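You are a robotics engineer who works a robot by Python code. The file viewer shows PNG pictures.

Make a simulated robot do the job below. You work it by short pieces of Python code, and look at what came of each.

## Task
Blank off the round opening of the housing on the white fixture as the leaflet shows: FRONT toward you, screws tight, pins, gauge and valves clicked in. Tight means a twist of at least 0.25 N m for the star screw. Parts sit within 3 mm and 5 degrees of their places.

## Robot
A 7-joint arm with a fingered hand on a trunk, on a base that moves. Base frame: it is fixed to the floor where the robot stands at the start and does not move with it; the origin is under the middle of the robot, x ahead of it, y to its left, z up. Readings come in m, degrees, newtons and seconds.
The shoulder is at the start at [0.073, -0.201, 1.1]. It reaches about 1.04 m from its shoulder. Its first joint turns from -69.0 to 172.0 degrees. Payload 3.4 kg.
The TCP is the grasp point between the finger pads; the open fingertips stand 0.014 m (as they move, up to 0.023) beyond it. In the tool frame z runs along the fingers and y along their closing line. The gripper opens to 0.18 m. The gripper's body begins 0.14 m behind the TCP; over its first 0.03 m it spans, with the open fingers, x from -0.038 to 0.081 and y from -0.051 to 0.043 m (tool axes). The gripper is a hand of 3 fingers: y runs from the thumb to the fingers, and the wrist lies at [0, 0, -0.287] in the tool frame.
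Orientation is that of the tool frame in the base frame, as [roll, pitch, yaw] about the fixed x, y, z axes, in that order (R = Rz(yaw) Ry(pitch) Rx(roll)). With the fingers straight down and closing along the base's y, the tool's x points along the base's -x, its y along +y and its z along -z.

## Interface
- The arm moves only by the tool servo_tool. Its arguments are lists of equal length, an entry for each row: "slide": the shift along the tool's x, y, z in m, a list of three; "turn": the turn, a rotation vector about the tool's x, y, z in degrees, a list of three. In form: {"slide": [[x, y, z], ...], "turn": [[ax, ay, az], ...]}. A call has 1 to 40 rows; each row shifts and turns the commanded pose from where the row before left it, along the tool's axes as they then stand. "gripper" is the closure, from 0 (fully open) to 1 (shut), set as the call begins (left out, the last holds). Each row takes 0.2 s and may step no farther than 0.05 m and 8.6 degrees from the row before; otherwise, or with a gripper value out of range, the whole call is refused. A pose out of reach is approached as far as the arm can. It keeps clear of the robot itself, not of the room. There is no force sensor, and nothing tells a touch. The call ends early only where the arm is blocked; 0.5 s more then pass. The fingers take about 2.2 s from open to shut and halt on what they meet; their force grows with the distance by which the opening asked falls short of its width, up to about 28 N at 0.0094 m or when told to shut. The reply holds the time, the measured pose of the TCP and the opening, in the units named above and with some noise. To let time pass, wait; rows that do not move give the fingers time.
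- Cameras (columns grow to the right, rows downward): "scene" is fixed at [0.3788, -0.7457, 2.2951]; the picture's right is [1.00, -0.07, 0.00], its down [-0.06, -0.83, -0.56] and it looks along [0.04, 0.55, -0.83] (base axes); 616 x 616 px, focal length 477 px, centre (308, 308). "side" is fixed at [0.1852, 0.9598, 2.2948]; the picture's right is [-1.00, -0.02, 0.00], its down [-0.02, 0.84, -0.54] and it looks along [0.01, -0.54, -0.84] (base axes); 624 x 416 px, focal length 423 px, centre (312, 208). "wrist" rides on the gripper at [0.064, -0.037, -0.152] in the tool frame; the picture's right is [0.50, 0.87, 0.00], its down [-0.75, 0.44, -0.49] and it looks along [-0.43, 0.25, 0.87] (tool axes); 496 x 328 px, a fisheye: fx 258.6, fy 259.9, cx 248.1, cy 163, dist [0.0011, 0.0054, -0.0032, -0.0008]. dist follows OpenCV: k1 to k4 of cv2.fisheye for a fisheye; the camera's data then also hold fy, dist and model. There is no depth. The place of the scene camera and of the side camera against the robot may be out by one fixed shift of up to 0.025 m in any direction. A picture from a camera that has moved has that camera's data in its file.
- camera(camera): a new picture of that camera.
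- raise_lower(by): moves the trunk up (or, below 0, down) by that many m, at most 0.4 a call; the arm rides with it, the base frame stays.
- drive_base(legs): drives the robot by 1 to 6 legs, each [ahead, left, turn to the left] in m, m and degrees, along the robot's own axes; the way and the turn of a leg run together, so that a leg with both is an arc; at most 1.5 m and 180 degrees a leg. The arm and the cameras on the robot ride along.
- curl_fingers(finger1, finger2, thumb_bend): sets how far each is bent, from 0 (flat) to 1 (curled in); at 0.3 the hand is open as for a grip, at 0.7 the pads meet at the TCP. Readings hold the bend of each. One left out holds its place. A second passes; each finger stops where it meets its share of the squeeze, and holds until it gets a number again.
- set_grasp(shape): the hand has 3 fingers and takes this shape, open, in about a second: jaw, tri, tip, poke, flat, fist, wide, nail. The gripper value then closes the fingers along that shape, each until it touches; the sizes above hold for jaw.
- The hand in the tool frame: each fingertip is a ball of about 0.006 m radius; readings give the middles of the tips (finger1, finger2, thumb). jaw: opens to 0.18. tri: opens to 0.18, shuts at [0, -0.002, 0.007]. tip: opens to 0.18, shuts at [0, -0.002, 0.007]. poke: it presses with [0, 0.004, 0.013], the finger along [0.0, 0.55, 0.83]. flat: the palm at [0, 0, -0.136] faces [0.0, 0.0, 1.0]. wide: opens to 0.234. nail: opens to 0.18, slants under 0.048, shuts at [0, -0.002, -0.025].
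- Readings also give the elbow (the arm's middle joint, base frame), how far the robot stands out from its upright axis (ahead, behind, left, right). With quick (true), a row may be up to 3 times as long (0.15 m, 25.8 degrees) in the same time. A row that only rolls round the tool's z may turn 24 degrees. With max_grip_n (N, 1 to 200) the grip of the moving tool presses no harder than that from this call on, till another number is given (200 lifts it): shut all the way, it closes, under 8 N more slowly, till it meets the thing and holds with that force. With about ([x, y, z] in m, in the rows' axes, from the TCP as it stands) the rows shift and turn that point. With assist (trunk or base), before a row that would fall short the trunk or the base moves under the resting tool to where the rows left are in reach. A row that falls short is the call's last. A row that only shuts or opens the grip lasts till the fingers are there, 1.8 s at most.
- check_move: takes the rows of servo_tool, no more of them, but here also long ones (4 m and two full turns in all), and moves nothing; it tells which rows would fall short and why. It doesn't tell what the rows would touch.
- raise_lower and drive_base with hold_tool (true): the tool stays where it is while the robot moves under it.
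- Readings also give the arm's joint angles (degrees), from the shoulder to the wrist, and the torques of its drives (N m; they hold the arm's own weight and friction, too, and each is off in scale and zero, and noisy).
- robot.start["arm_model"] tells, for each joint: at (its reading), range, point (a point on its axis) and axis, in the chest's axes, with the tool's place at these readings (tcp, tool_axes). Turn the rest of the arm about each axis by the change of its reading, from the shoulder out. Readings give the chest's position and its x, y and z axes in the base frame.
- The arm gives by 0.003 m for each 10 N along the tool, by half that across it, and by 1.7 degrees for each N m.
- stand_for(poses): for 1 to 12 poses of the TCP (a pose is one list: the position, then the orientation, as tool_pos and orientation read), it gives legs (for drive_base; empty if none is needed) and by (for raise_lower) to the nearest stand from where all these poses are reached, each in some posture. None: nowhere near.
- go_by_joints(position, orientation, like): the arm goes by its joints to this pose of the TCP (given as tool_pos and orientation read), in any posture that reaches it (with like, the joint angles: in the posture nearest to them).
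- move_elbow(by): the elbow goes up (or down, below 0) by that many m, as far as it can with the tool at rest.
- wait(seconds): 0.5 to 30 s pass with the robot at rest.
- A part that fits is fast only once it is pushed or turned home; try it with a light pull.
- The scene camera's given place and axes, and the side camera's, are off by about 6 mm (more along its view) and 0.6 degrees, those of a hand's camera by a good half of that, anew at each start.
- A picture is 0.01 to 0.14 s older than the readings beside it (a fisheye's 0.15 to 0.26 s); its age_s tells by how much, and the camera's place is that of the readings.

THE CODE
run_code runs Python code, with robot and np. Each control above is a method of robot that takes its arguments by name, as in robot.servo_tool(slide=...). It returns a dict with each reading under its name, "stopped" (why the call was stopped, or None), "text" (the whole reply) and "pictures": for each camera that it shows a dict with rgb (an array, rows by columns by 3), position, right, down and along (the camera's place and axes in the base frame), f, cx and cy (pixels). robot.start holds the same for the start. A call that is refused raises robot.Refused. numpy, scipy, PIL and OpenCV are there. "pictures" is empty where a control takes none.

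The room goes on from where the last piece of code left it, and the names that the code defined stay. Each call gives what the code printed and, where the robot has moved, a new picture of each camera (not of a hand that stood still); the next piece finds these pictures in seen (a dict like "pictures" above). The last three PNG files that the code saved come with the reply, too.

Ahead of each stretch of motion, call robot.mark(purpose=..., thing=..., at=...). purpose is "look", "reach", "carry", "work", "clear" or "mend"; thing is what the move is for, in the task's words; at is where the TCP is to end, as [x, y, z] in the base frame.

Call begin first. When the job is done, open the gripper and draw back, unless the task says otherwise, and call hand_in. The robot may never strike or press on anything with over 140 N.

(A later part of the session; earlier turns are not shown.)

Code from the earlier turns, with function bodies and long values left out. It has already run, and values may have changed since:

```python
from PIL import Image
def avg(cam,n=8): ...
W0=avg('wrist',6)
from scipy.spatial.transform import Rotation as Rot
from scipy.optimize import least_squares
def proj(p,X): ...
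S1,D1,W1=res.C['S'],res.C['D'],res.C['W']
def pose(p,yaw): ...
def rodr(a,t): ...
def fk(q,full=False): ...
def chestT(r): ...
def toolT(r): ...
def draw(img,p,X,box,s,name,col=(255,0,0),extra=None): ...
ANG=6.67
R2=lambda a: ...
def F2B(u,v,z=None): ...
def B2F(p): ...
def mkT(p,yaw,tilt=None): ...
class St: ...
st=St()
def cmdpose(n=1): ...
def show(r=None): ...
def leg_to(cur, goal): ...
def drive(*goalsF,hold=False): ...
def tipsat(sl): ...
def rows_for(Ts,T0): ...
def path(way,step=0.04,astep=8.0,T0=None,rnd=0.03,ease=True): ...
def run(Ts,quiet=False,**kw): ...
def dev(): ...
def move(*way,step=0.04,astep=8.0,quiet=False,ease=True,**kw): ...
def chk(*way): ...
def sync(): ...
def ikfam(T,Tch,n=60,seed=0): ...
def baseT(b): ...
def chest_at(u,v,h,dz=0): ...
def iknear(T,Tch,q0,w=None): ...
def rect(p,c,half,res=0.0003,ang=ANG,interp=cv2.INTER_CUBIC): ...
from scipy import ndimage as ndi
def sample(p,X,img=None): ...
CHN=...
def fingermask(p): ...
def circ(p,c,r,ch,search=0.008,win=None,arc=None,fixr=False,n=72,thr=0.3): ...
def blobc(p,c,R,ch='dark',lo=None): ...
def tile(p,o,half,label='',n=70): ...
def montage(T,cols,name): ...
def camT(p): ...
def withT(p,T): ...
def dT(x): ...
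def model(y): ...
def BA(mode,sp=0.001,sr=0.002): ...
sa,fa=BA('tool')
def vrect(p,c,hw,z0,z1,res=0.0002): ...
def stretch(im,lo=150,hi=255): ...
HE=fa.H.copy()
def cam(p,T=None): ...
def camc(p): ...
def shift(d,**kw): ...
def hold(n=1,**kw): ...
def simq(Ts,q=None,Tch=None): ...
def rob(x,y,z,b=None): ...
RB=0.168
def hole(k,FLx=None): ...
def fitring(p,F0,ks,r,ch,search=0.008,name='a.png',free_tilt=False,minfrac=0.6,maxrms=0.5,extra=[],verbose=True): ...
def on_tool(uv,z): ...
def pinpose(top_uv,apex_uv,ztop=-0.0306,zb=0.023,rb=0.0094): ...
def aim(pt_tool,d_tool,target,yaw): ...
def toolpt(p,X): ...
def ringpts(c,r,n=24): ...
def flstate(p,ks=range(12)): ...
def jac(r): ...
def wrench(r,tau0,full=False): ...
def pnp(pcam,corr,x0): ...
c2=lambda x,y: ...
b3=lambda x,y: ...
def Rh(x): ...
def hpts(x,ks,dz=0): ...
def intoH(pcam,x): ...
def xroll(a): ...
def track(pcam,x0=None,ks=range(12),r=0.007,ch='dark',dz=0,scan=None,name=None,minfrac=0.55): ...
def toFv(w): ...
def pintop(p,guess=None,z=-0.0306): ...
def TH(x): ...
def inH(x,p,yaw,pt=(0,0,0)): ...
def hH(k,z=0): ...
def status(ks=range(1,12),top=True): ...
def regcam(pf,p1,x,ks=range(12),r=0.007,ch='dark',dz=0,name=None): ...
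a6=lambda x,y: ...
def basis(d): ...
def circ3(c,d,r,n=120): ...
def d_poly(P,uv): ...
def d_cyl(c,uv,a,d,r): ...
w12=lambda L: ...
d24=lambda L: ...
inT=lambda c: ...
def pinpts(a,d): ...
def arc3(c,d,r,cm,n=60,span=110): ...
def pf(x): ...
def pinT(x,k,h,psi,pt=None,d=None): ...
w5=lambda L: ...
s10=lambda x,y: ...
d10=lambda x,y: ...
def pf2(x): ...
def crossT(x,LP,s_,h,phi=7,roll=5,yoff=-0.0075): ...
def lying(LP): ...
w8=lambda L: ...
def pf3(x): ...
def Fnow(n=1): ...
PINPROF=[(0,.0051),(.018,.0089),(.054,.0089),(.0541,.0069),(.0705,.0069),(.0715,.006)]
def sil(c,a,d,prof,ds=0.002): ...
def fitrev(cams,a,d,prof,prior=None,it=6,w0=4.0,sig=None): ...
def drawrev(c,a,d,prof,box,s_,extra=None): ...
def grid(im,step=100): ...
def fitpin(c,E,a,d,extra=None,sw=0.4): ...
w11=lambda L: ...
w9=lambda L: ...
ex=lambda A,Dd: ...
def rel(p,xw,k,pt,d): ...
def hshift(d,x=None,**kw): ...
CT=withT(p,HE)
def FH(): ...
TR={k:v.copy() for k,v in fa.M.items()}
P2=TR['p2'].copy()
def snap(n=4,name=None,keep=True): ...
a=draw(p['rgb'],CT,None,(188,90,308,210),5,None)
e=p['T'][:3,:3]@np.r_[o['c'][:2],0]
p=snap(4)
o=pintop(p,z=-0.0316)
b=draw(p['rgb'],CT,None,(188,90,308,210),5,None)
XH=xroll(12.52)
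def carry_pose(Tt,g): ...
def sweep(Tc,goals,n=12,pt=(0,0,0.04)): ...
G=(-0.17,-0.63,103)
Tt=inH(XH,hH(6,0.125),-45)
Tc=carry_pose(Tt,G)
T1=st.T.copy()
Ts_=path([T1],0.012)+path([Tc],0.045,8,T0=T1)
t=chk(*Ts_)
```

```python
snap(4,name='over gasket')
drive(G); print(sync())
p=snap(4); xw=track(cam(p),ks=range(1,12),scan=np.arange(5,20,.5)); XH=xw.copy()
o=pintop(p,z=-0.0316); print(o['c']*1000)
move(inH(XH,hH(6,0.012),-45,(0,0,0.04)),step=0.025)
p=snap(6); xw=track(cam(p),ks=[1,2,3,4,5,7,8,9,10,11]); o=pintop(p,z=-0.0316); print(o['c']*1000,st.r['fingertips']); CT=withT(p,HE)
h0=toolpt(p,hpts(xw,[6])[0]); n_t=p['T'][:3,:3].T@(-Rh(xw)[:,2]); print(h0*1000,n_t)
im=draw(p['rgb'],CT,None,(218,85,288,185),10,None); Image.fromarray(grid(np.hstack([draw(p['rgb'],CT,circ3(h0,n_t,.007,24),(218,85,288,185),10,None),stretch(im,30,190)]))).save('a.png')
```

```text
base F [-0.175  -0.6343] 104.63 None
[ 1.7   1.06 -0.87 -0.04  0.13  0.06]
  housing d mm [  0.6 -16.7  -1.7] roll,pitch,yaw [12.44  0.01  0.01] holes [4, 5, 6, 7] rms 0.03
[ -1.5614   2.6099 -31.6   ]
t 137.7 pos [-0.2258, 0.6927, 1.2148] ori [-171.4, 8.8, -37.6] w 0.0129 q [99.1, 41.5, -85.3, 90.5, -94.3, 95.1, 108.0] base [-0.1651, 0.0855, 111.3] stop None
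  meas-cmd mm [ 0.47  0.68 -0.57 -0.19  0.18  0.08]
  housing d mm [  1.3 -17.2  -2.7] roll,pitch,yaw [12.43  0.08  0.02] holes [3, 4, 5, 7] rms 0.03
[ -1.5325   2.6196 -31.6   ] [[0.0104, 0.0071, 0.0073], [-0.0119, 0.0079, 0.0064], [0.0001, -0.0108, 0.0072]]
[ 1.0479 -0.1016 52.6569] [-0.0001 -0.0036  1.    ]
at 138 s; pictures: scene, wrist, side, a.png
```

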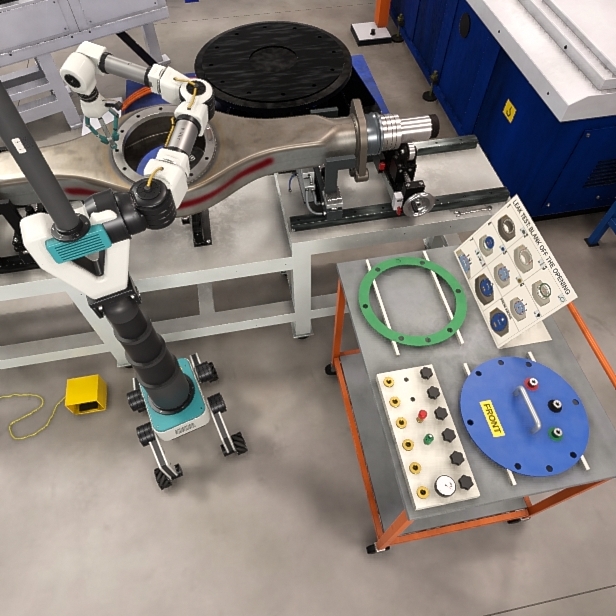

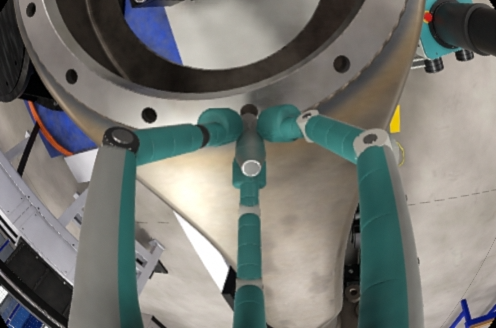

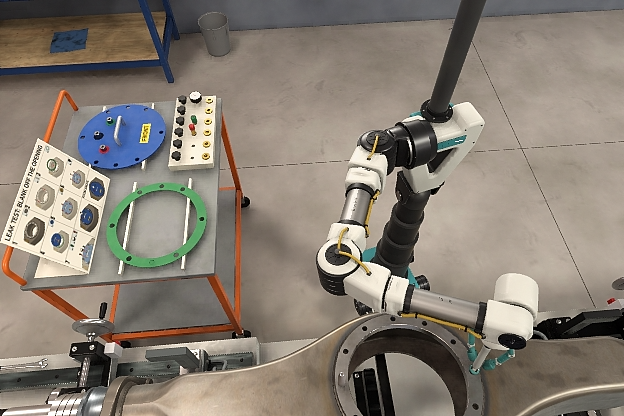

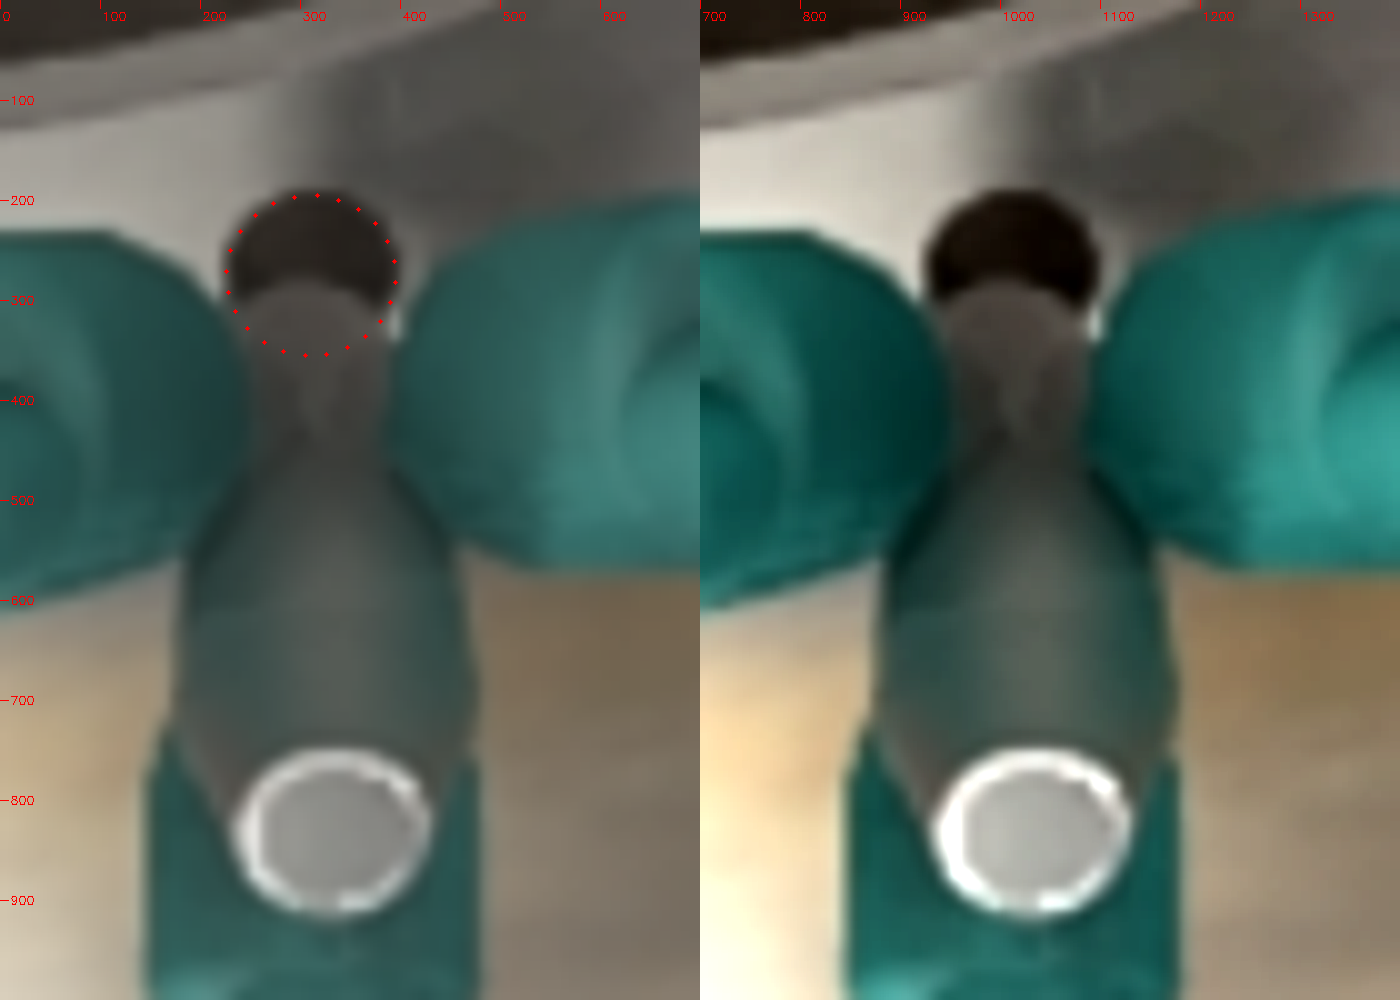

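```python
def alignH(x,tgt,yaw,pt,d):
    return TH(x)@aim(np.array(pt,float),np.array(d,float)/np.linalg.norm(d),np.array(tgt,float),yaw)
pa=o['c'].copy(); ptip=np.array([-0.00136,0.00044,0.040]); pd=(ptip-pa)/np.linalg.norm(ptip-pa)
XH=xw.copy(); rel(p,xw,6,ptip,pd)
move(alignH(XH,hH(6,0.003),-45,ptip,pd),step=0.004)
KS=[1,2,3,4,5,7,8,9,10,11]
p=snap(4); xw=track(cam(p),ks=KS); t_,_=rel(p,xw,6,ptip,pd); tau0=st.r['joint torques']
robot.mark(purpose='work',thing='second pin',at=list(inH(XH,hH(6,0.022),-45)[:3,3]))
ims=[draw(p['rgb'],CT,None,(218,85,288,185),4,None)]; dep=0
for i,dd in enumerate([(-t_[0],-t_[1],-0.002),(0,0,-0.0025),(0,0,-0.003),(0,0,-0.004),(0,0,-0.004)]):
    hshift(dd,quiet=True,step=0.003); dep-=dd[2]; F=FH(); p=snap(2); o=pintop(p,z=-0.0316); ims.append(draw(p['rgb'],CT,None,(218,85,288,185),4,None)); print(round(dep*1000,1),np.round(F,1),np.round(o['c']*1000,1))
    if np.linalg.norm(F)>4: break
xw=track(cam(p),ks=KS); rel(p,xw,6,ptip,pd)
montage(ims,min(len(ims),3),'a.png')
```

```text
tip - hole (flange frame) mm [-2.06  1.35 12.66] axis deg [1.2 1. ]
t 139.2 pos [-0.2228, 0.6939, 1.2063] ori [-172.9, 8.9, -37.9] w 0.0115 q [97.9, 42.6, -85.0, 90.4, -93.8, 93.9, 107.0] base [-0.1651, 0.0855, 111.3] stop None
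  meas-cmd mm [ 0.78  0.12  0.54  0.   -0.06 -0.3 ]
  housing d mm [  0.2 -17.9  -2.5] roll,pitch,yaw [12.52  0.06 -0.05] holes [3, 4, 5, 7] rms 0.02
tip - hole (flange frame) mm [1.26 0.33 2.7 ] axis deg [ 0.1 -0.1]
2.0 [ 0.3 -0.1  1.2] [ -1.3   1.2 -31.6]
4.5 [0.1 0.3 1.1] [ -1.5   2.4 -31.6]
7.5 [1.  1.5 2.7] [ -1.    3.1 -31.6]
11.5 [1.9 1.3 2.7] [ -1.2   3.9 -31.6]
15.5 [2.2 1.8 6.2] [ -0.6   3.8 -31.6]
  housing d mm [  0.3 -16.   -3.5] roll,pitch,yaw [12.35  0.02 -0.04] holes [3, 4, 7] rms 0.01
tip - hole (flange frame) mm [ -0.32  -1.47 -11.28] axis deg [0.1 0.1]
at 144 s; pictures: scene, wrist, side, a.png
```

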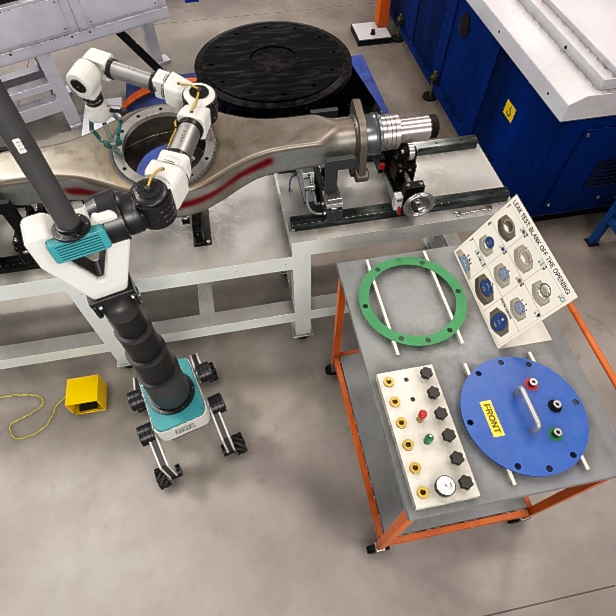

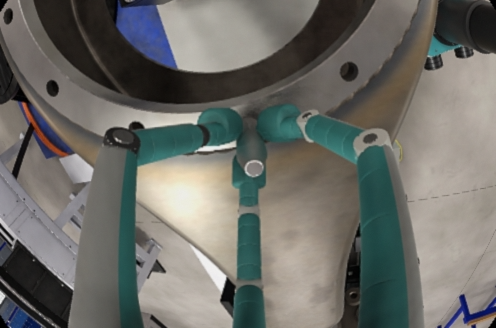

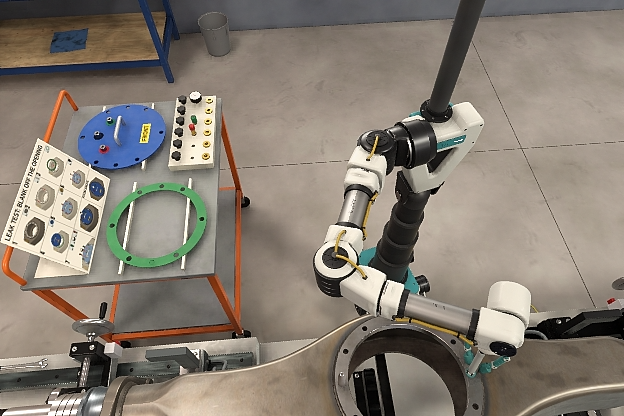

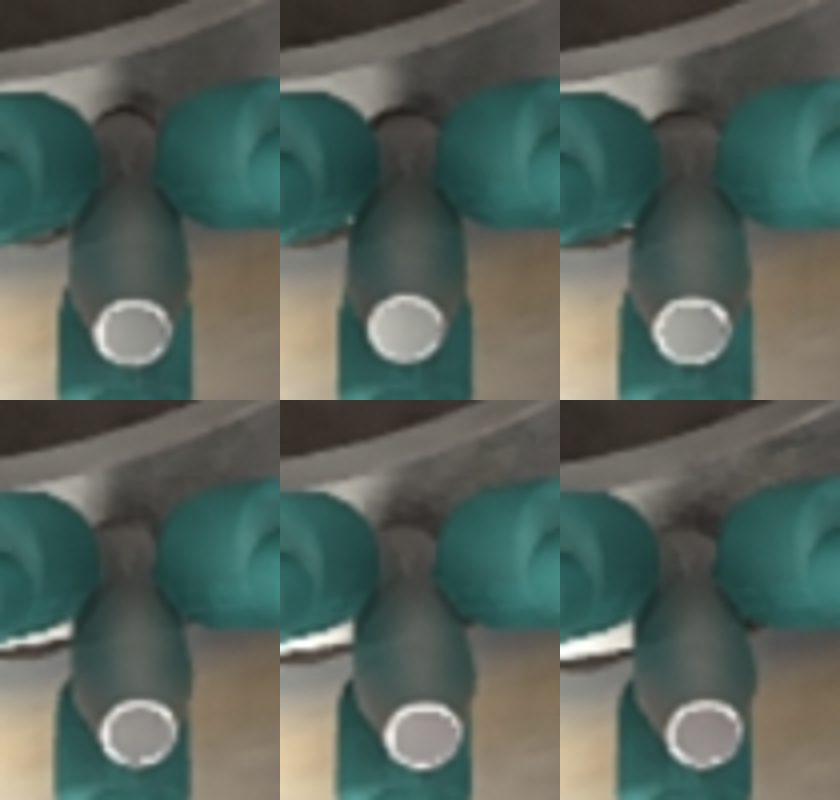

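```python
ims=[]
for i in range(6):
    hshift((0.0008,0.0012,-0.002) if i==0 else (0,0,-0.002),quiet=True); dep+=0.002; F=FH(); p=snap(2); o=pintop(p,z=-0.0316); ims.append(draw(p['rgb'],CT,None,(218,85,288,185),4,None)); print(round(dep*1000,1),np.round(F,1),np.round(o['c']*1000,1),st.r['fingertips'])
    xw=track(cam(p),ks=KS); t_,_=rel(p,xw,6,ptip,pd)
    if np.linalg.norm(F)>17 or t_[2]<-0.0175: break
montage(ims,min(len(ims),3),'a.png')
```

```text
17.5 [0.7 1.5 6.9] [ -0.8   3.5 -31.6] [[0.0105, 0.0073, 0.007], [-0.0119, 0.0069, 0.0073], [0.0001, -0.0108, 0.0072]]
  housing d mm [  0.3 -15.3  -4.7] roll,pitch,yaw [12.38  0.05 -0.04] holes [3, 4, 7] rms 0.02
tip - hole (flange frame) mm [  0.34  -0.74 -12.08] axis deg [0.  0.1]
19.5 [1.2 1.2 9.9] [ -1.    3.2 -31.6] [[0.0108, 0.0067, 0.0071], [-0.0119, 0.0069, 0.0073], [0.0001, -0.0108, 0.0072]]
  housing d mm [  0.4 -15.4  -5.7] roll,pitch,yaw [12.3   0.06 -0.02] holes [3, 4, 7] rms 0.02
tip - hole (flange frame) mm [  0.17  -0.45 -13.1 ] axis deg [-0.   0.1]
21.5 [ 1.5  0.9 11.3] [ -1.5   3.5 -31.6] [[0.0112, 0.007, 0.0071], [-0.0119, 0.0069, 0.0073], [0.0001, -0.0108, 0.0072]]
  housing d mm [  0.6 -15.3  -6.9] roll,pitch,yaw [12.45  0.03 -0.04] holes [3, 4, 7] rms 0.01
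tip - hole (flange frame) mm [  0.04  -0.29 -13.83] axis deg [-0.  0.]
23.5 [1.2 0.8 8.2] [ -1.4   3.3 -31.6] [[0.0112, 0.007, 0.0071], [-0.0119, 0.0069, 0.0073], [0.0001, -0.0108, 0.0072]]
track: too few 2
Traceback (most recent call last):
  File "code69", line 5, in <module>
    xw=track(cam(p),ks=KS); t_,_=rel(p,xw,6,ptip,pd)
                                 ~~~^^^^^^^^^^^^^^^^
  File "code57", line 10, in rel
    Th=np.linalg.inv(TH(xw))@p['T']; t=(Th@np.r_[pt,1])[:3]-hH(k); dd=Th[:3,:3]@d; print('tip - hole (flange frame) mm',np.round(t*1000,2),'axis deg',np.round(np.degrees(dd[:2]),1)); return t,dd
                     ~~^^^^
  File "code38", line 4, in TH
    T=np.eye(4);T[:3,:3]=Rh(x);T[:3,3]=x[:3];return T
                         ~~^^^
  File "code33", line 3, in Rh
    def Rh(x): return Rot.from_euler('z',ANG,degrees=True).as_matrix()@Rot.from_rotvec(x[3:6]).as_matrix()
                                                                                       ~^^^^^
TypeError: 'NoneType' object is not subscriptable
at 147 s; pictures: scene, wrist, side
```

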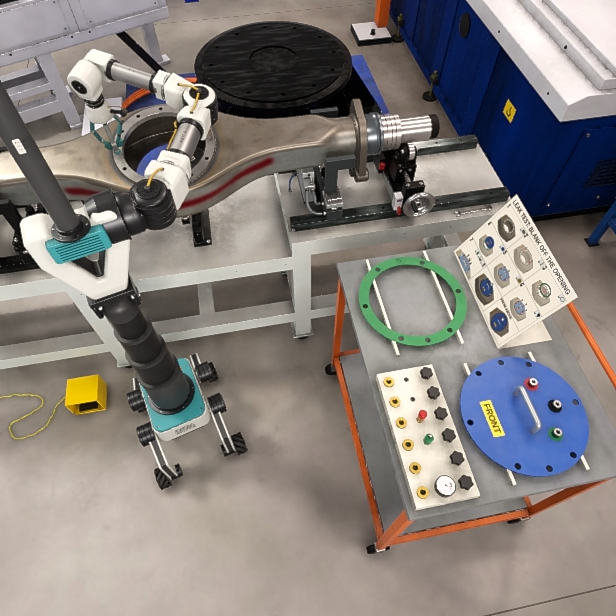

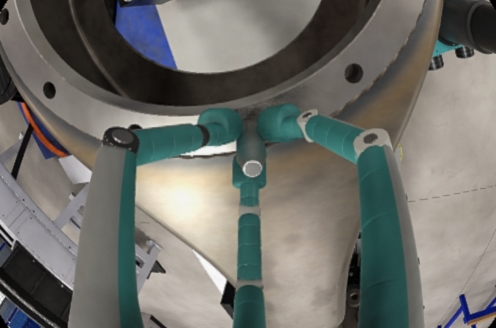

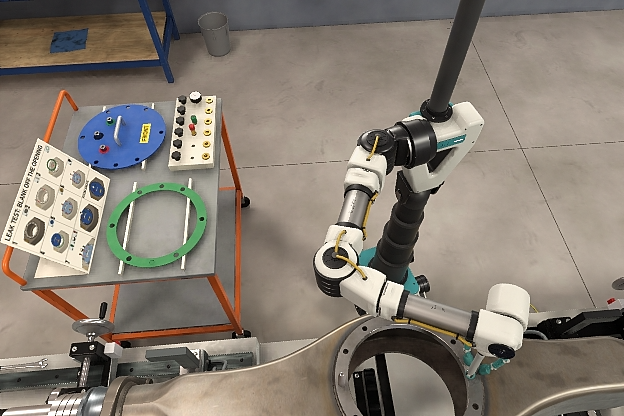

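```python
hshift((0,0,0.009),quiet=True,step=0.004); F=FH(); print(np.round(F,1),st.r['fingertips'])
p=snap(3); o=pintop(p,z=-0.0316); print(o['c']*1000)
xw=track(cam(p),ks=KS,minfrac=0.4)
if xw is not None: rel(p,xw,6,ptip,pd)
```

```text
[-1.4 -1.4 -8.8] [[0.0112, 0.007, 0.0071], [-0.0117, 0.0082, 0.0072], [0.0001, -0.0108, 0.0072]]
[ -0.4025   2.5058 -31.6   ]
  housing d mm [  0.1 -18.    1.5] roll,pitch,yaw [12.23  0.08 -0.02] holes [3, 4, 7] rms 0.02
tip - hole (flange frame) mm [  0.92   0.34 -15.76] axis deg [ 0.1 -0.1]
at 149 s; pictures: scene, wrist, side
```

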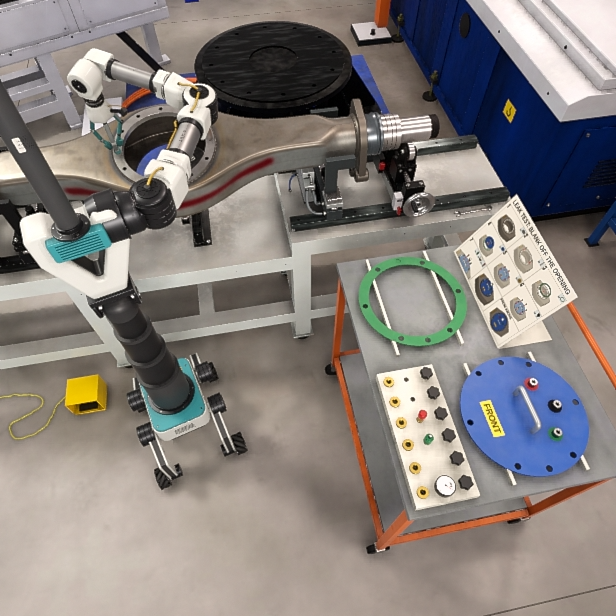

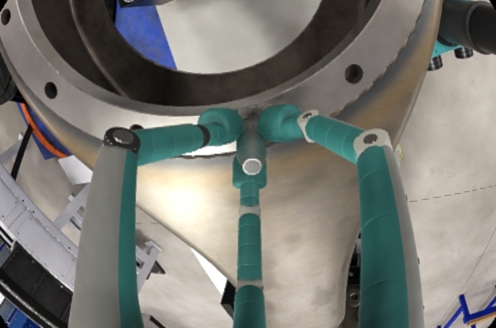

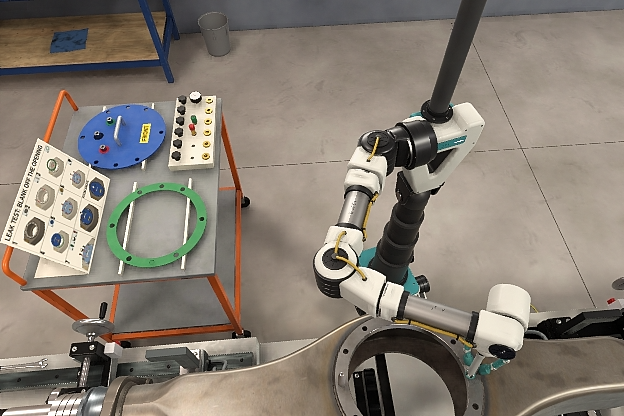

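```python
XH=xroll(12.52); NH=Rh(XH)[:,2]
robot.mark(purpose='clear',thing='second pin',at=list(st.T[:3,3]+NH*0.09))
hold(2,gripper=0.80,quiet=True)
hshift((0,0,0.085),step=0.03,gripper=0.70)
p=snap(4); xw=track(cam(p),ks=KS,minfrac=0.4); q=intoH(cam(p),xw)
draw(p['rgb'],q,sil(q,hH(6,0.054),np.array([0,0,-1.]),PINPROF[:3])[0],(208,70,288,160),7,'b.png')
GC=np.mean([TR['g%d'%i] for i in range(8)],0); print(GC,B2F(GC))
for v in [fa.C[2],fa.C[3],fa.C[4]]+[cam(v) for v in st.views if v['name'] in('pin2 above','over gasket')]:
    o1=circ(v,GC,0.185,'green',0,win=0.008,n=240,thr=0.5); o2=circ(v,GC,0.150,'notgreen',0,win=0.008,n=240,thr=0.5)
    print(v['name'],[(np.round(B2F(o['c']),4),round(o['r'],4),round(o['rms'],2),o['frac']) for o in (o1,o2) if o])
v=[v for v in st.views if v['name']=='pin1 pre'][0]; draw(v['rgb'],cam(v),None,(0,10,170,280),4,'a.png');
```

```text
t 151.8 pos [-0.222, 0.6802, 1.275] ori [-173.0, 8.9, -37.8] w 0.0551 q [103.7, 41.7, -83.2, 89.5, -89.6, 99.6, 107.3] base [-0.1651, 0.0855, 111.3] stop None
  meas-cmd mm [ 0.38  0.83  0.24 -0.08 -0.   -0.18]
  housing d mm [ -1.  -17.6  -1.6] roll,pitch,yaw [12.56  0.13  0.04] holes [3, 4, 5, 7] rms 0.06
[0.7871 0.1442 0.9234] [ 0.7776 -0.6866  0.9234]
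tray1 [(array([ 0.7771, -0.6862,  0.9234]), np.float64(0.1864), 0.23, 0.525), (array([ 0.7772, -0.6874,  0.9234]), np.float64(0.1492), 0.2, 0.5458333333333333)]
tray2 [(array([ 0.7773, -0.6875,  0.9234]), np.float64(0.1849), 0.16, 0.425), (array([ 0.7774, -0.6868,  0.9234]), np.float64(0.1498), 0.12, 0.4)]
tray3 [(array([ 0.7774, -0.6873,  0.9234]), np.float64(0.185), 0.14, 0.44166666666666665), (array([ 0.7775, -0.6867,  0.9234]), np.float64(0.1498), 0.12, 0.4083333333333333)]
pin2 above [(array([ 0.7802, -0.6883,  0.9234]), np.float64(0.1856), 0.25, 0.4), (array([ 0.7805, -0.6871,  0.9234]), np.float64(0.1499), 0.25, 0.49166666666666664)]
over gasket [(array([ 0.7817, -0.6869,  0.9234]), np.float64(0.1858), 0.21, 0.6875), (array([ 0.7811, -0.6876,  0.9234]), np.float64(0.1497), 0.23, 0.5625)]
at 152 s; pictures: scene, wrist, side, b.png, a.png
```

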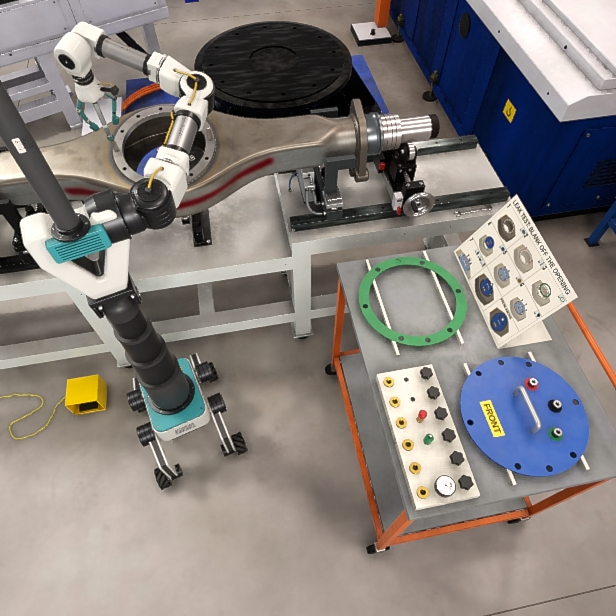

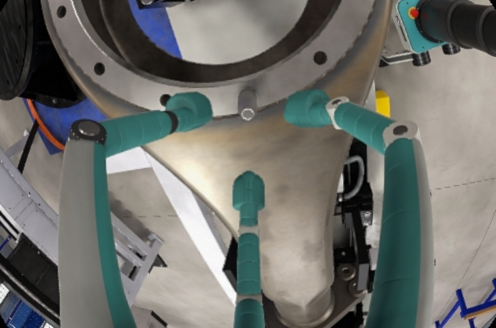

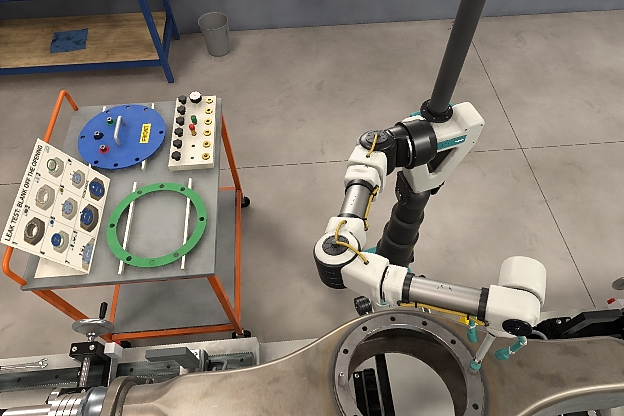

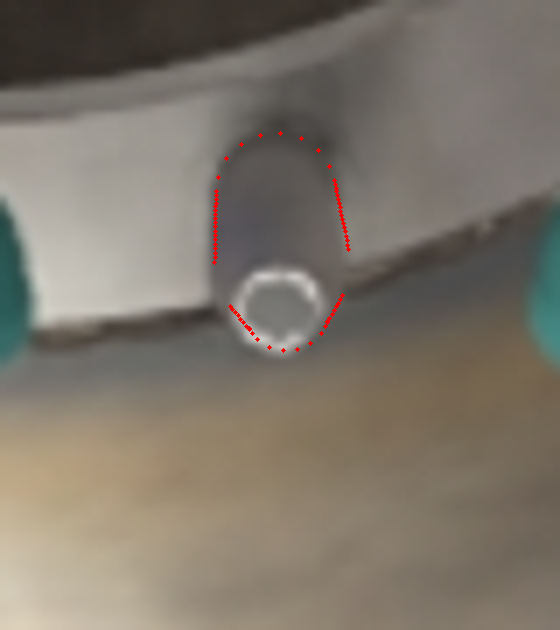

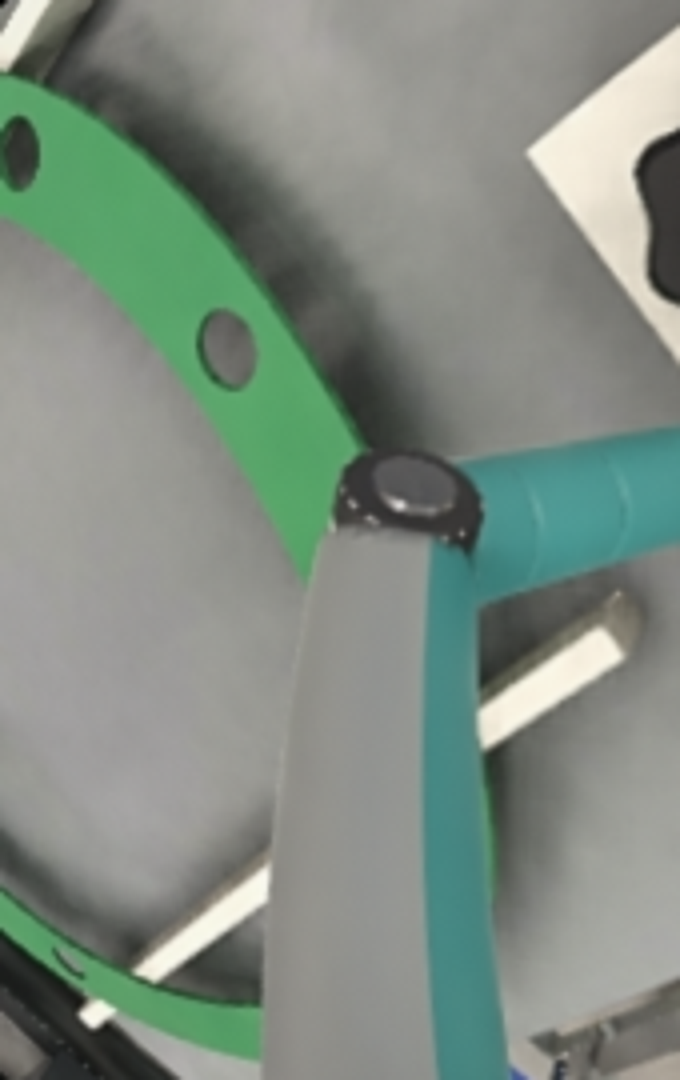

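```python
v=cam([v for v in st.views if v['name']=='over gasket'][0]); D=avg('side',6)
Image.fromarray(np.hstack([rect(v,GC+[0.003,0,0],0.21,0.0006)[0],rect(withT(D,camT(D1)),GC+[-.004,-.004,-.004],0.21,0.0006)[0]])).save('a.png')
def gaskT(Tg,beta=12,yo=-0.0095,zo=-0.0015,az=0):
    "tool pose gripping the ring (frame Tg: origin at its middle, x toward the grip) across its far side"
    T=mkT([0,0,0],-90); T[:3,:3]=Rot.from_euler('y',-beta,degrees=True).as_matrix()@T[:3,:3]
    T[:3,3]=np.array([0.1665,0,0])-T[:3,:3]@[0,yo,zo]; return Tg@T
TG=np.eye(4); TG[:2,:2]=R2(ANG); TG[:3,3]=GC+[0.002,0,-0.0012]
Tg=gaskT(TG); print(np.round(np.linalg.inv(TG)@Tg,4))
GS=(0.19,-0.63,8); Tch=chest_at(*GS); q,e=iknear(Tg,Tch,[85,45,-90,70,-95,75,50]); print(np.round(q,1),e)
TGf=TH(XH)@np.array([[0,-1,0,0],[1,0,0,0],[0,0,1,0.07],[0,0,0,1.]]); GF=(-0.13,-0.63,100)
q,e=iknear(gaskT(TGf),chest_at(*GF),q); print(np.round(q,1),e)
c_=withT(W0,gaskT(TGf)@HE); print('pins in the wrist picture',proj(c_,hpts(XH,[0,6],0.054)))
```

```text
[[ 0.     -0.9781  0.2079  0.1575]
 [-1.     -0.      0.      0.    ]
 [ 0.     -0.2079 -0.9781 -0.0034]
 [ 0.      0.      0.      1.    ]]
[  76.3   23.5  -93.4   47.1 -100.4   64.8   34.9] 0.002014081268482318
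[ 102.3   43.8  -87.    72.5 -100.3   84.3   38.5] 0.0012499570295333
pins in the wrist picture [[522.6837  82.4552]
 [292.9103 326.0132]]
at 152 s; pictures: a.png
```

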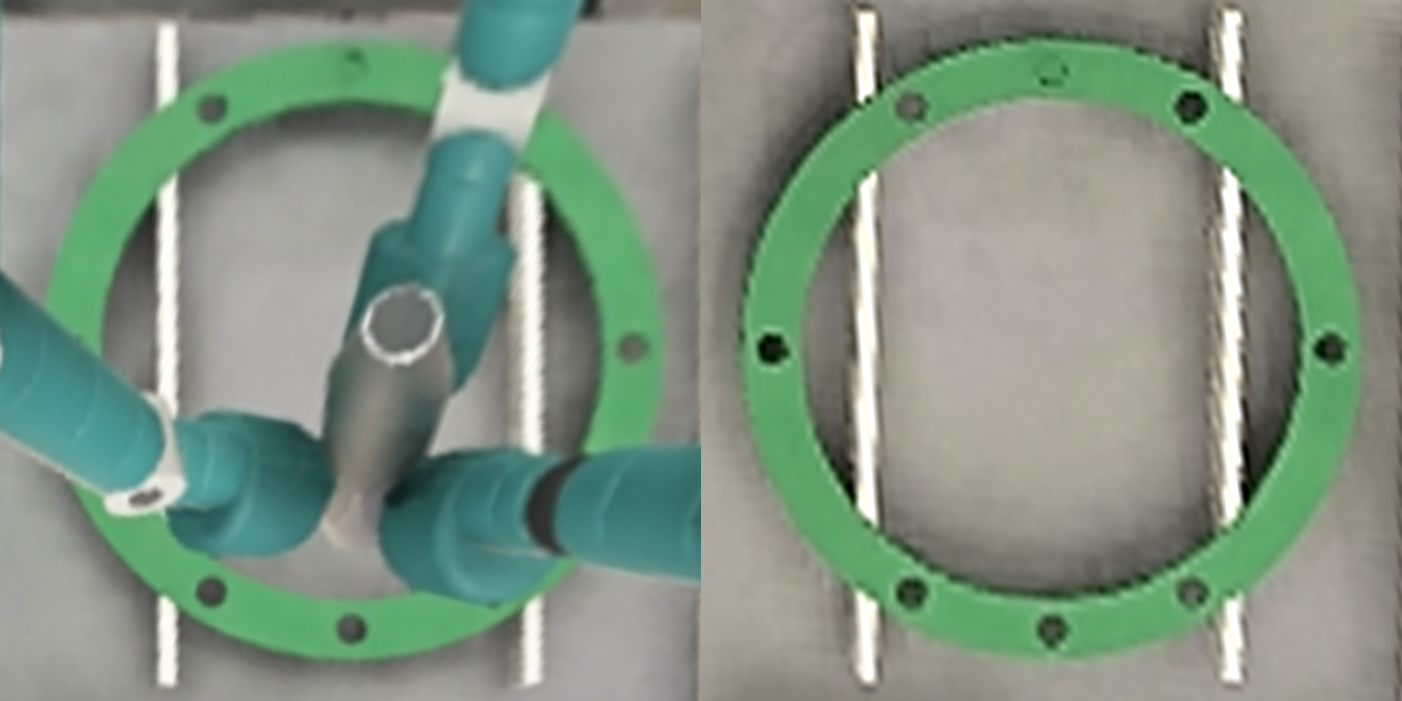

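```python
robot.mark(purpose='reach',thing='gasket',at=list(Tg[:3,3]))
MIDS=(0.10,-0.70,35)
print(np.round(sweep(st.T,[GS],pt=(0,0,0.014)),3)); print(np.round(sweep(st.T,[MIDS,GS],n=6,pt=(0,0,0.014)),3))
```

```text
[[-0.055 -0.018  1.261 -0.318  0.133 -0.434]
 [ 0.054 -0.017  1.261 -0.318  0.138 -0.385]
 [ 0.163 -0.031  1.261 -0.269  0.202 -0.389]
 [ 0.268 -0.06   1.261 -0.231  0.262 -0.386]
 [ 0.369 -0.103  1.261 -0.204  0.317 -0.374]
 [ 0.462 -0.161  1.261 -0.188  0.366 -0.355]
 [ 0.546 -0.23   1.261 -0.185  0.407 -0.329]
 [ 0.62  -0.311  1.261 -0.193  0.441 -0.296]
 [ 0.682 -0.401  1.261 -0.214  0.467 -0.258]
 [ 0.73  -0.499  1.261 -0.245  0.483 -0.213]
 [ 0.764 -0.603  1.261 -0.288  0.49  -0.165]
 [ 0.784 -0.711  1.261 -0.341  0.488 -0.113]]
[[ 0.005 -0.036  1.261 -0.343  0.142 -0.395]
 [ 0.17  -0.071  1.261 -0.317  0.215 -0.369]
 [ 0.325 -0.139  1.261 -0.287  0.304 -0.36 ]
 [ 0.462 -0.236  1.261 -0.281  0.376 -0.339]
 [ 0.578 -0.359  1.261 -0.298  0.43  -0.308]
 [ 0.666 -0.502  1.261 -0.339  0.463 -0.267]
 [ 0.692 -0.533  1.261 -0.331  0.47  -0.25 ]
 [ 0.716 -0.565  1.261 -0.327  0.476 -0.228]
 [ 0.737 -0.6    1.261 -0.325  0.481 -0.204]
 [ 0.756 -0.635  1.261 -0.327  0.484 -0.176]
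 [ 0.771 -0.673  1.261 -0.332  0.487 -0.146]
 [ 0.784 -0.711  1.261 -0.341  0.488 -0.113]]
at 152 s; pictures: none, as the robot has not moved
```

```python
drive((0.08,-0.73,35),GS); print(sync())
Tp=Tg.copy(); Tp[:3,3]+=[0,0,0.06]-Tg[:3,2]*0.0
t=chk(*path([Tp,Tg])); assert 'every row' in t
move(Tp,gripper=0.615,max_grip_n=200,step=0.045); print(st.r['fingertips'])
p=snap(6,name='gasket above'); v=cam(p)
o1=circ(v,GC,0.185,'green',0,win=0.008,n=360,thr=0.5,fixr=True); o2=circ(v,GC,0.150,'notgreen',0,win=0.008,n=360,thr=0.5,fixr=True); print([(np.round(B2F(o['c']),4),round(o['rms'],2),o['frac']) for o in (o1,o2) if o])
draw(p['rgb'],v,np.array([TR['g%d'%i] for i in range(8)]),(0,0,496,328),3,'a.png');
```

```text
base F [ 0.195  -0.6284] 8.93 None
[-0.87 -1.12  0.82  0.12  0.01  0.01]
every row is in reach
fingertips at the last pose, as now bent (base frame): [[0.933, 0.132, 0.909], [0.927, 0.189, 0.909], [0.979, 0.167, 0.919]]
t 159.0 pos [0.9424, 0.1608, 0.9806] ori [-168.0, 0.2, -83.3] w 0.0691 q [80.2, 28.7, -90.3, 56.6, -102.2, 71.6, 39.0] base [0.2016, 0.1345, 15.7] stop None
  meas-cmd mm [-3.19 -1.7   1.83  0.2   0.02  0.03]
[[0.0364, 0.0213, 0.0071], [-0.0366, 0.0218, 0.0065], [0.0002, -0.0407, 0.0068]]
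[(array([ 0.7818, -0.6847,  0.9234]), 1.03, 0.375), (array([ 0.7827, -0.6837,  0.9234]), 0.95, 0.3)]
at 159 s; pictures: scene, wrist, side, a.png
```

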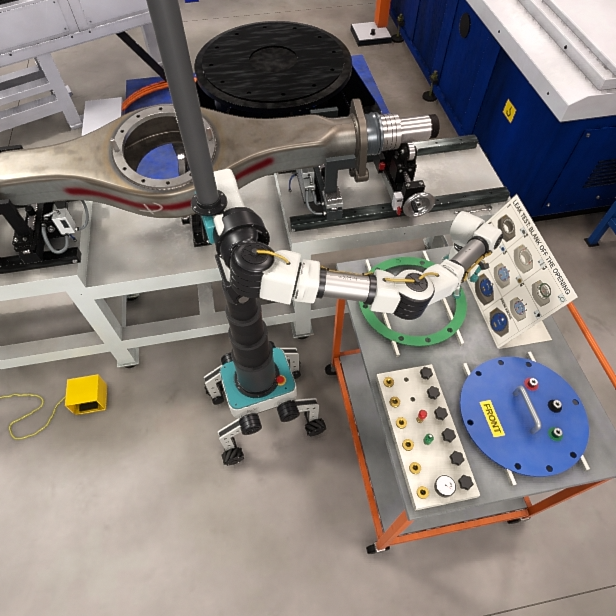

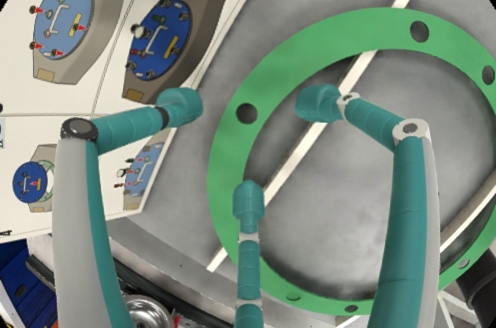

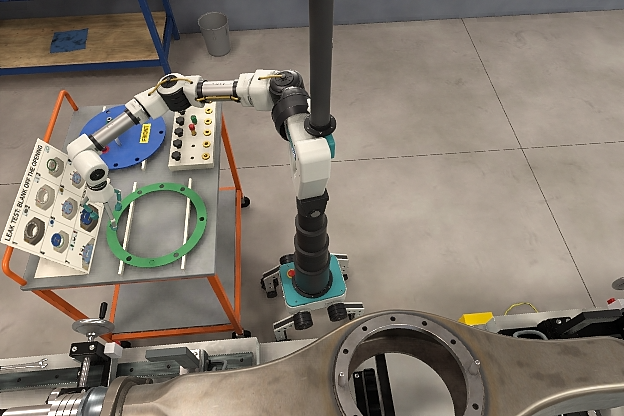

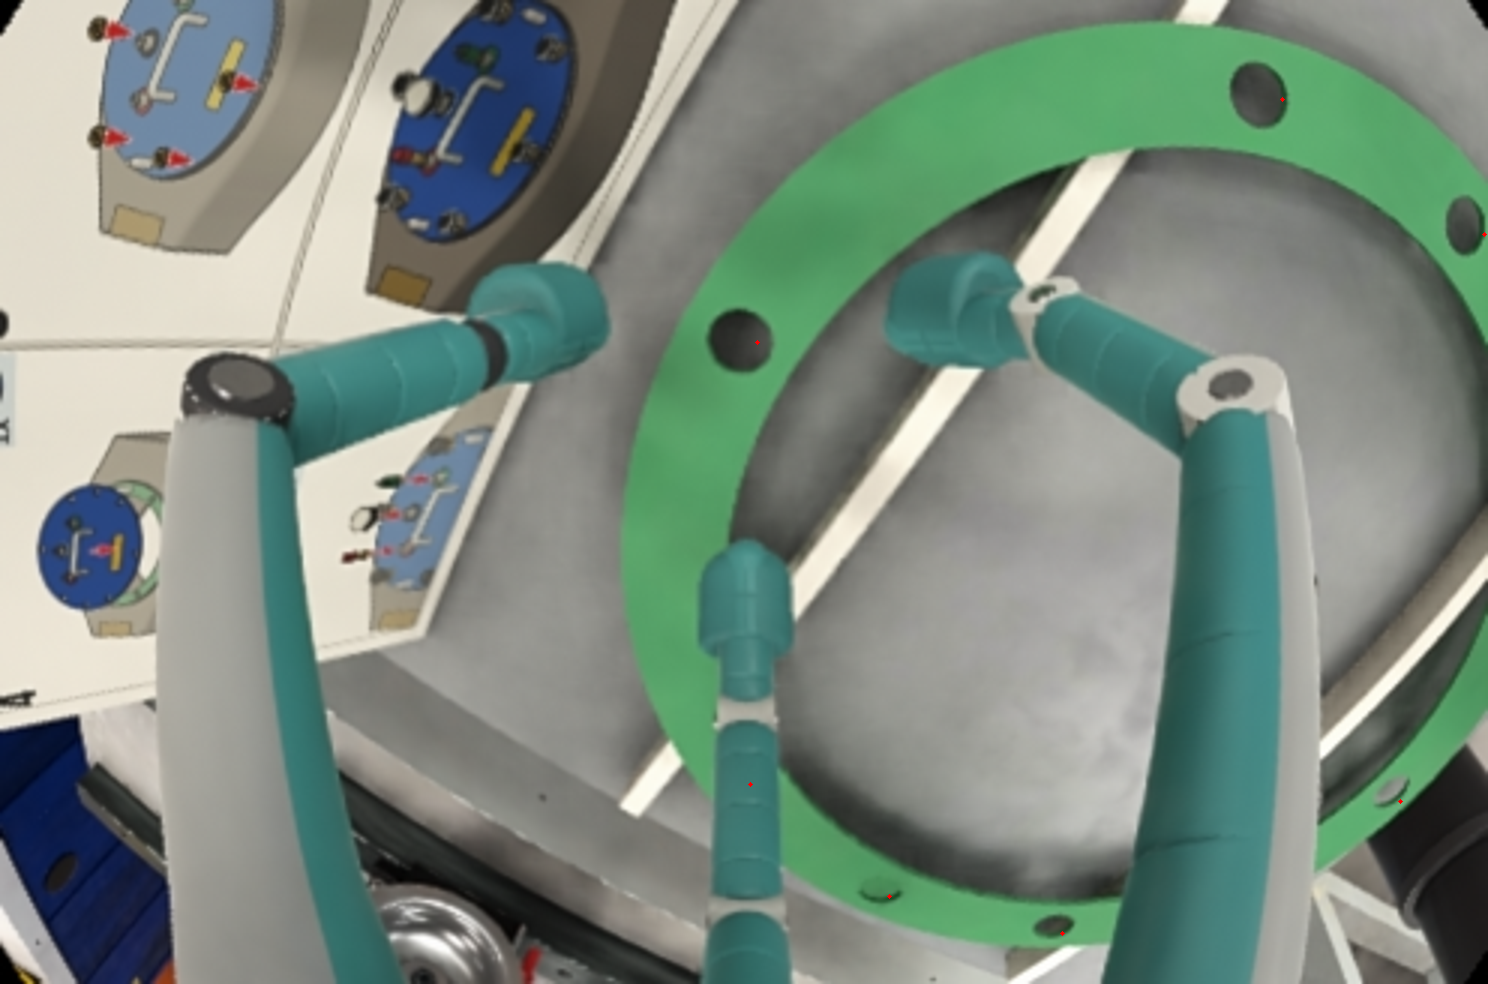

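```python
def edges(q,c,r,ch,w,n,thr=8,img=None):
    "edge points (pixels) of a circle in the plane z=c[2] of camera q's frame; ch high inside"
    px=np.linalg.norm(np.array(c)-q['position'])/q['f']; a=np.linspace(0,2*np.pi,n,endpoint=False); U=np.c_[np.cos(a),np.sin(a),0*a]
    P=np.array(c)+U*r; uv=proj(q,P); n2=proj(q,P+U*1e-4)-uv; sc_=np.linalg.norm(n2,axis=1)/1e-4; tg=proj(q,P+np.c_[-U[:,1],U[:,0],U[:,2]]*1e-4)-uv
    nn=np.c_[tg[:,1],-tg[:,0]]; nn/=np.linalg.norm(nn,axis=1,keepdims=True); nn*=np.sign((nn*n2).sum(1))[:,None]
    t=np.linspace(-w,w,int(8*w)+1); X=uv[:,None]+nn[:,None]*t[None,:,None]; V=ndi.map_coordinates(img,[X[...,1],X[...,0]],order=1,cval=np.nan)
    G=-ndi.gaussian_filter1d(V,2,axis=1,order=1,mode='nearest')/(t[1]-t[0]); bad=np.isnan(G); G=np.nan_to_num(G); k=G.argmax(1); gm=G.max(1)
    near=np.abs(t[None]-t[k][:,None])<1.5; ok=(gm>thr)&(k>1)&(k<len(t)-2)&~(bad&(np.abs(t[None]-t[k][:,None])<2)).any(1)&(((P-q['position'])@q['along'])>0)
    Wt=np.clip(G-0.5*gm[:,None],0,None)*near; te=(Wt*t).sum(1)/np.maximum(Wt.sum(1),1e-9)
    return P[ok],(uv+nn*te[:,None])[ok],nn[ok]
GASK=dict(ch='green',circles=[((0,0,0),0.1852,1,240),((0,0,0),0.1498,-1,240)]+[(tuple(np.r_[R2(a)@[RB,0],0]),0.009,-1,24) for a in (0,60,90,120,180,240,270,300)])
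def fitplate(cams,T0,mod,ws=(9,5,2.5,2),name=None,prior=(0.02,0.1),box=None):
    T=T0.copy(); imgs=[]
    for c in cams:
        I=c['rgb'].astype(np.float32); im=CHN[mod['ch']](I)
        if c.get('model')=='fisheye' or mod['ch']=='green': im=im.copy(); im[fingermask(c) if c.get('model')=='fisheye' else ndi.binary_erosion(fingermask(c))]=np.nan
        imgs.append(im)
    for w in ws:
        D_=[]
        for c,im in zip(cams,imgs):
            q=withT(c,np.linalg.inv(T)@camT(c)); fe=c.get('model')=='fisheye'; L=[]
            for cc,r,sg,n in mod['circles']:
                ww=w if fe else max(w/2.5,1.5)
                if r<0.02: ww=min(ww,max(r*q['f']/np.linalg.norm(np.array(cc)-q['position']),1.5))
                L.append(edges(q,cc,r,mod['ch'],ww,n if fe else max(n//2,8),img=im*sg))
            D_.append([np.vstack([l[i] for l in L]) for i in range(3)])
        def f(x):
            Tx=T@dT(x); r=[((proj(c,P@Tx[:3,:3].T+Tx[:3,3])-E)*N).sum(1)/0.3 for c,(P,E,N) in zip(cams,D_) if len(P)]
            d0=np.linalg.inv(T0)@Tx
            return np.concatenate(r+[d0[:3,3]/prior[0],Rot.from_matrix(d0[:3,:3]).as_rotvec()/prior[1]])
        s_=least_squares(f,np.zeros(6),loss='cauchy' if w<4 else 'soft_l1',x_scale=[.001]*3+[.005]*3); T=T@dT(s_.x)
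    print('  plate: n',[len(d[0]) for d in D_],'med px',round(float(np.median(np.abs(s_.fun)))*.3,2))
    if name:
        c=cams[0]; P=np.vstack([circ3(np.array(cc,float),np.array([0,0,1.]),r,max(n//3,10)) for cc,r,sg,n in mod['circles']]); draw(c['rgb'],c,P@T[:3,:3].T+T[:3,3],box or (0,0,c['rgb'].shape[1],c['rgb'].shape[0]),3,name)
    return T
def showT(T,ref=None):
    D=T if ref is None else np.linalg.inv(ref)@T; print('  ',np.round(D[:3,3]*1000,1),'mm',np.round(Rot.from_matrix(D[:3,:3]).as_rotvec(degrees=True),2),'deg')
TG2=fitplate([v],TG@dT(np.array([.004,.003,0.003,0,0,0])),GASK,name='a.png'); showT(TG2,TG)
```

```text
plate: n [429] med px 0.22
   [ 2.9  2.3 -2.9] mm [ 0.19 -0.37  0.19] deg
at 159 s; pictures: a.png
```

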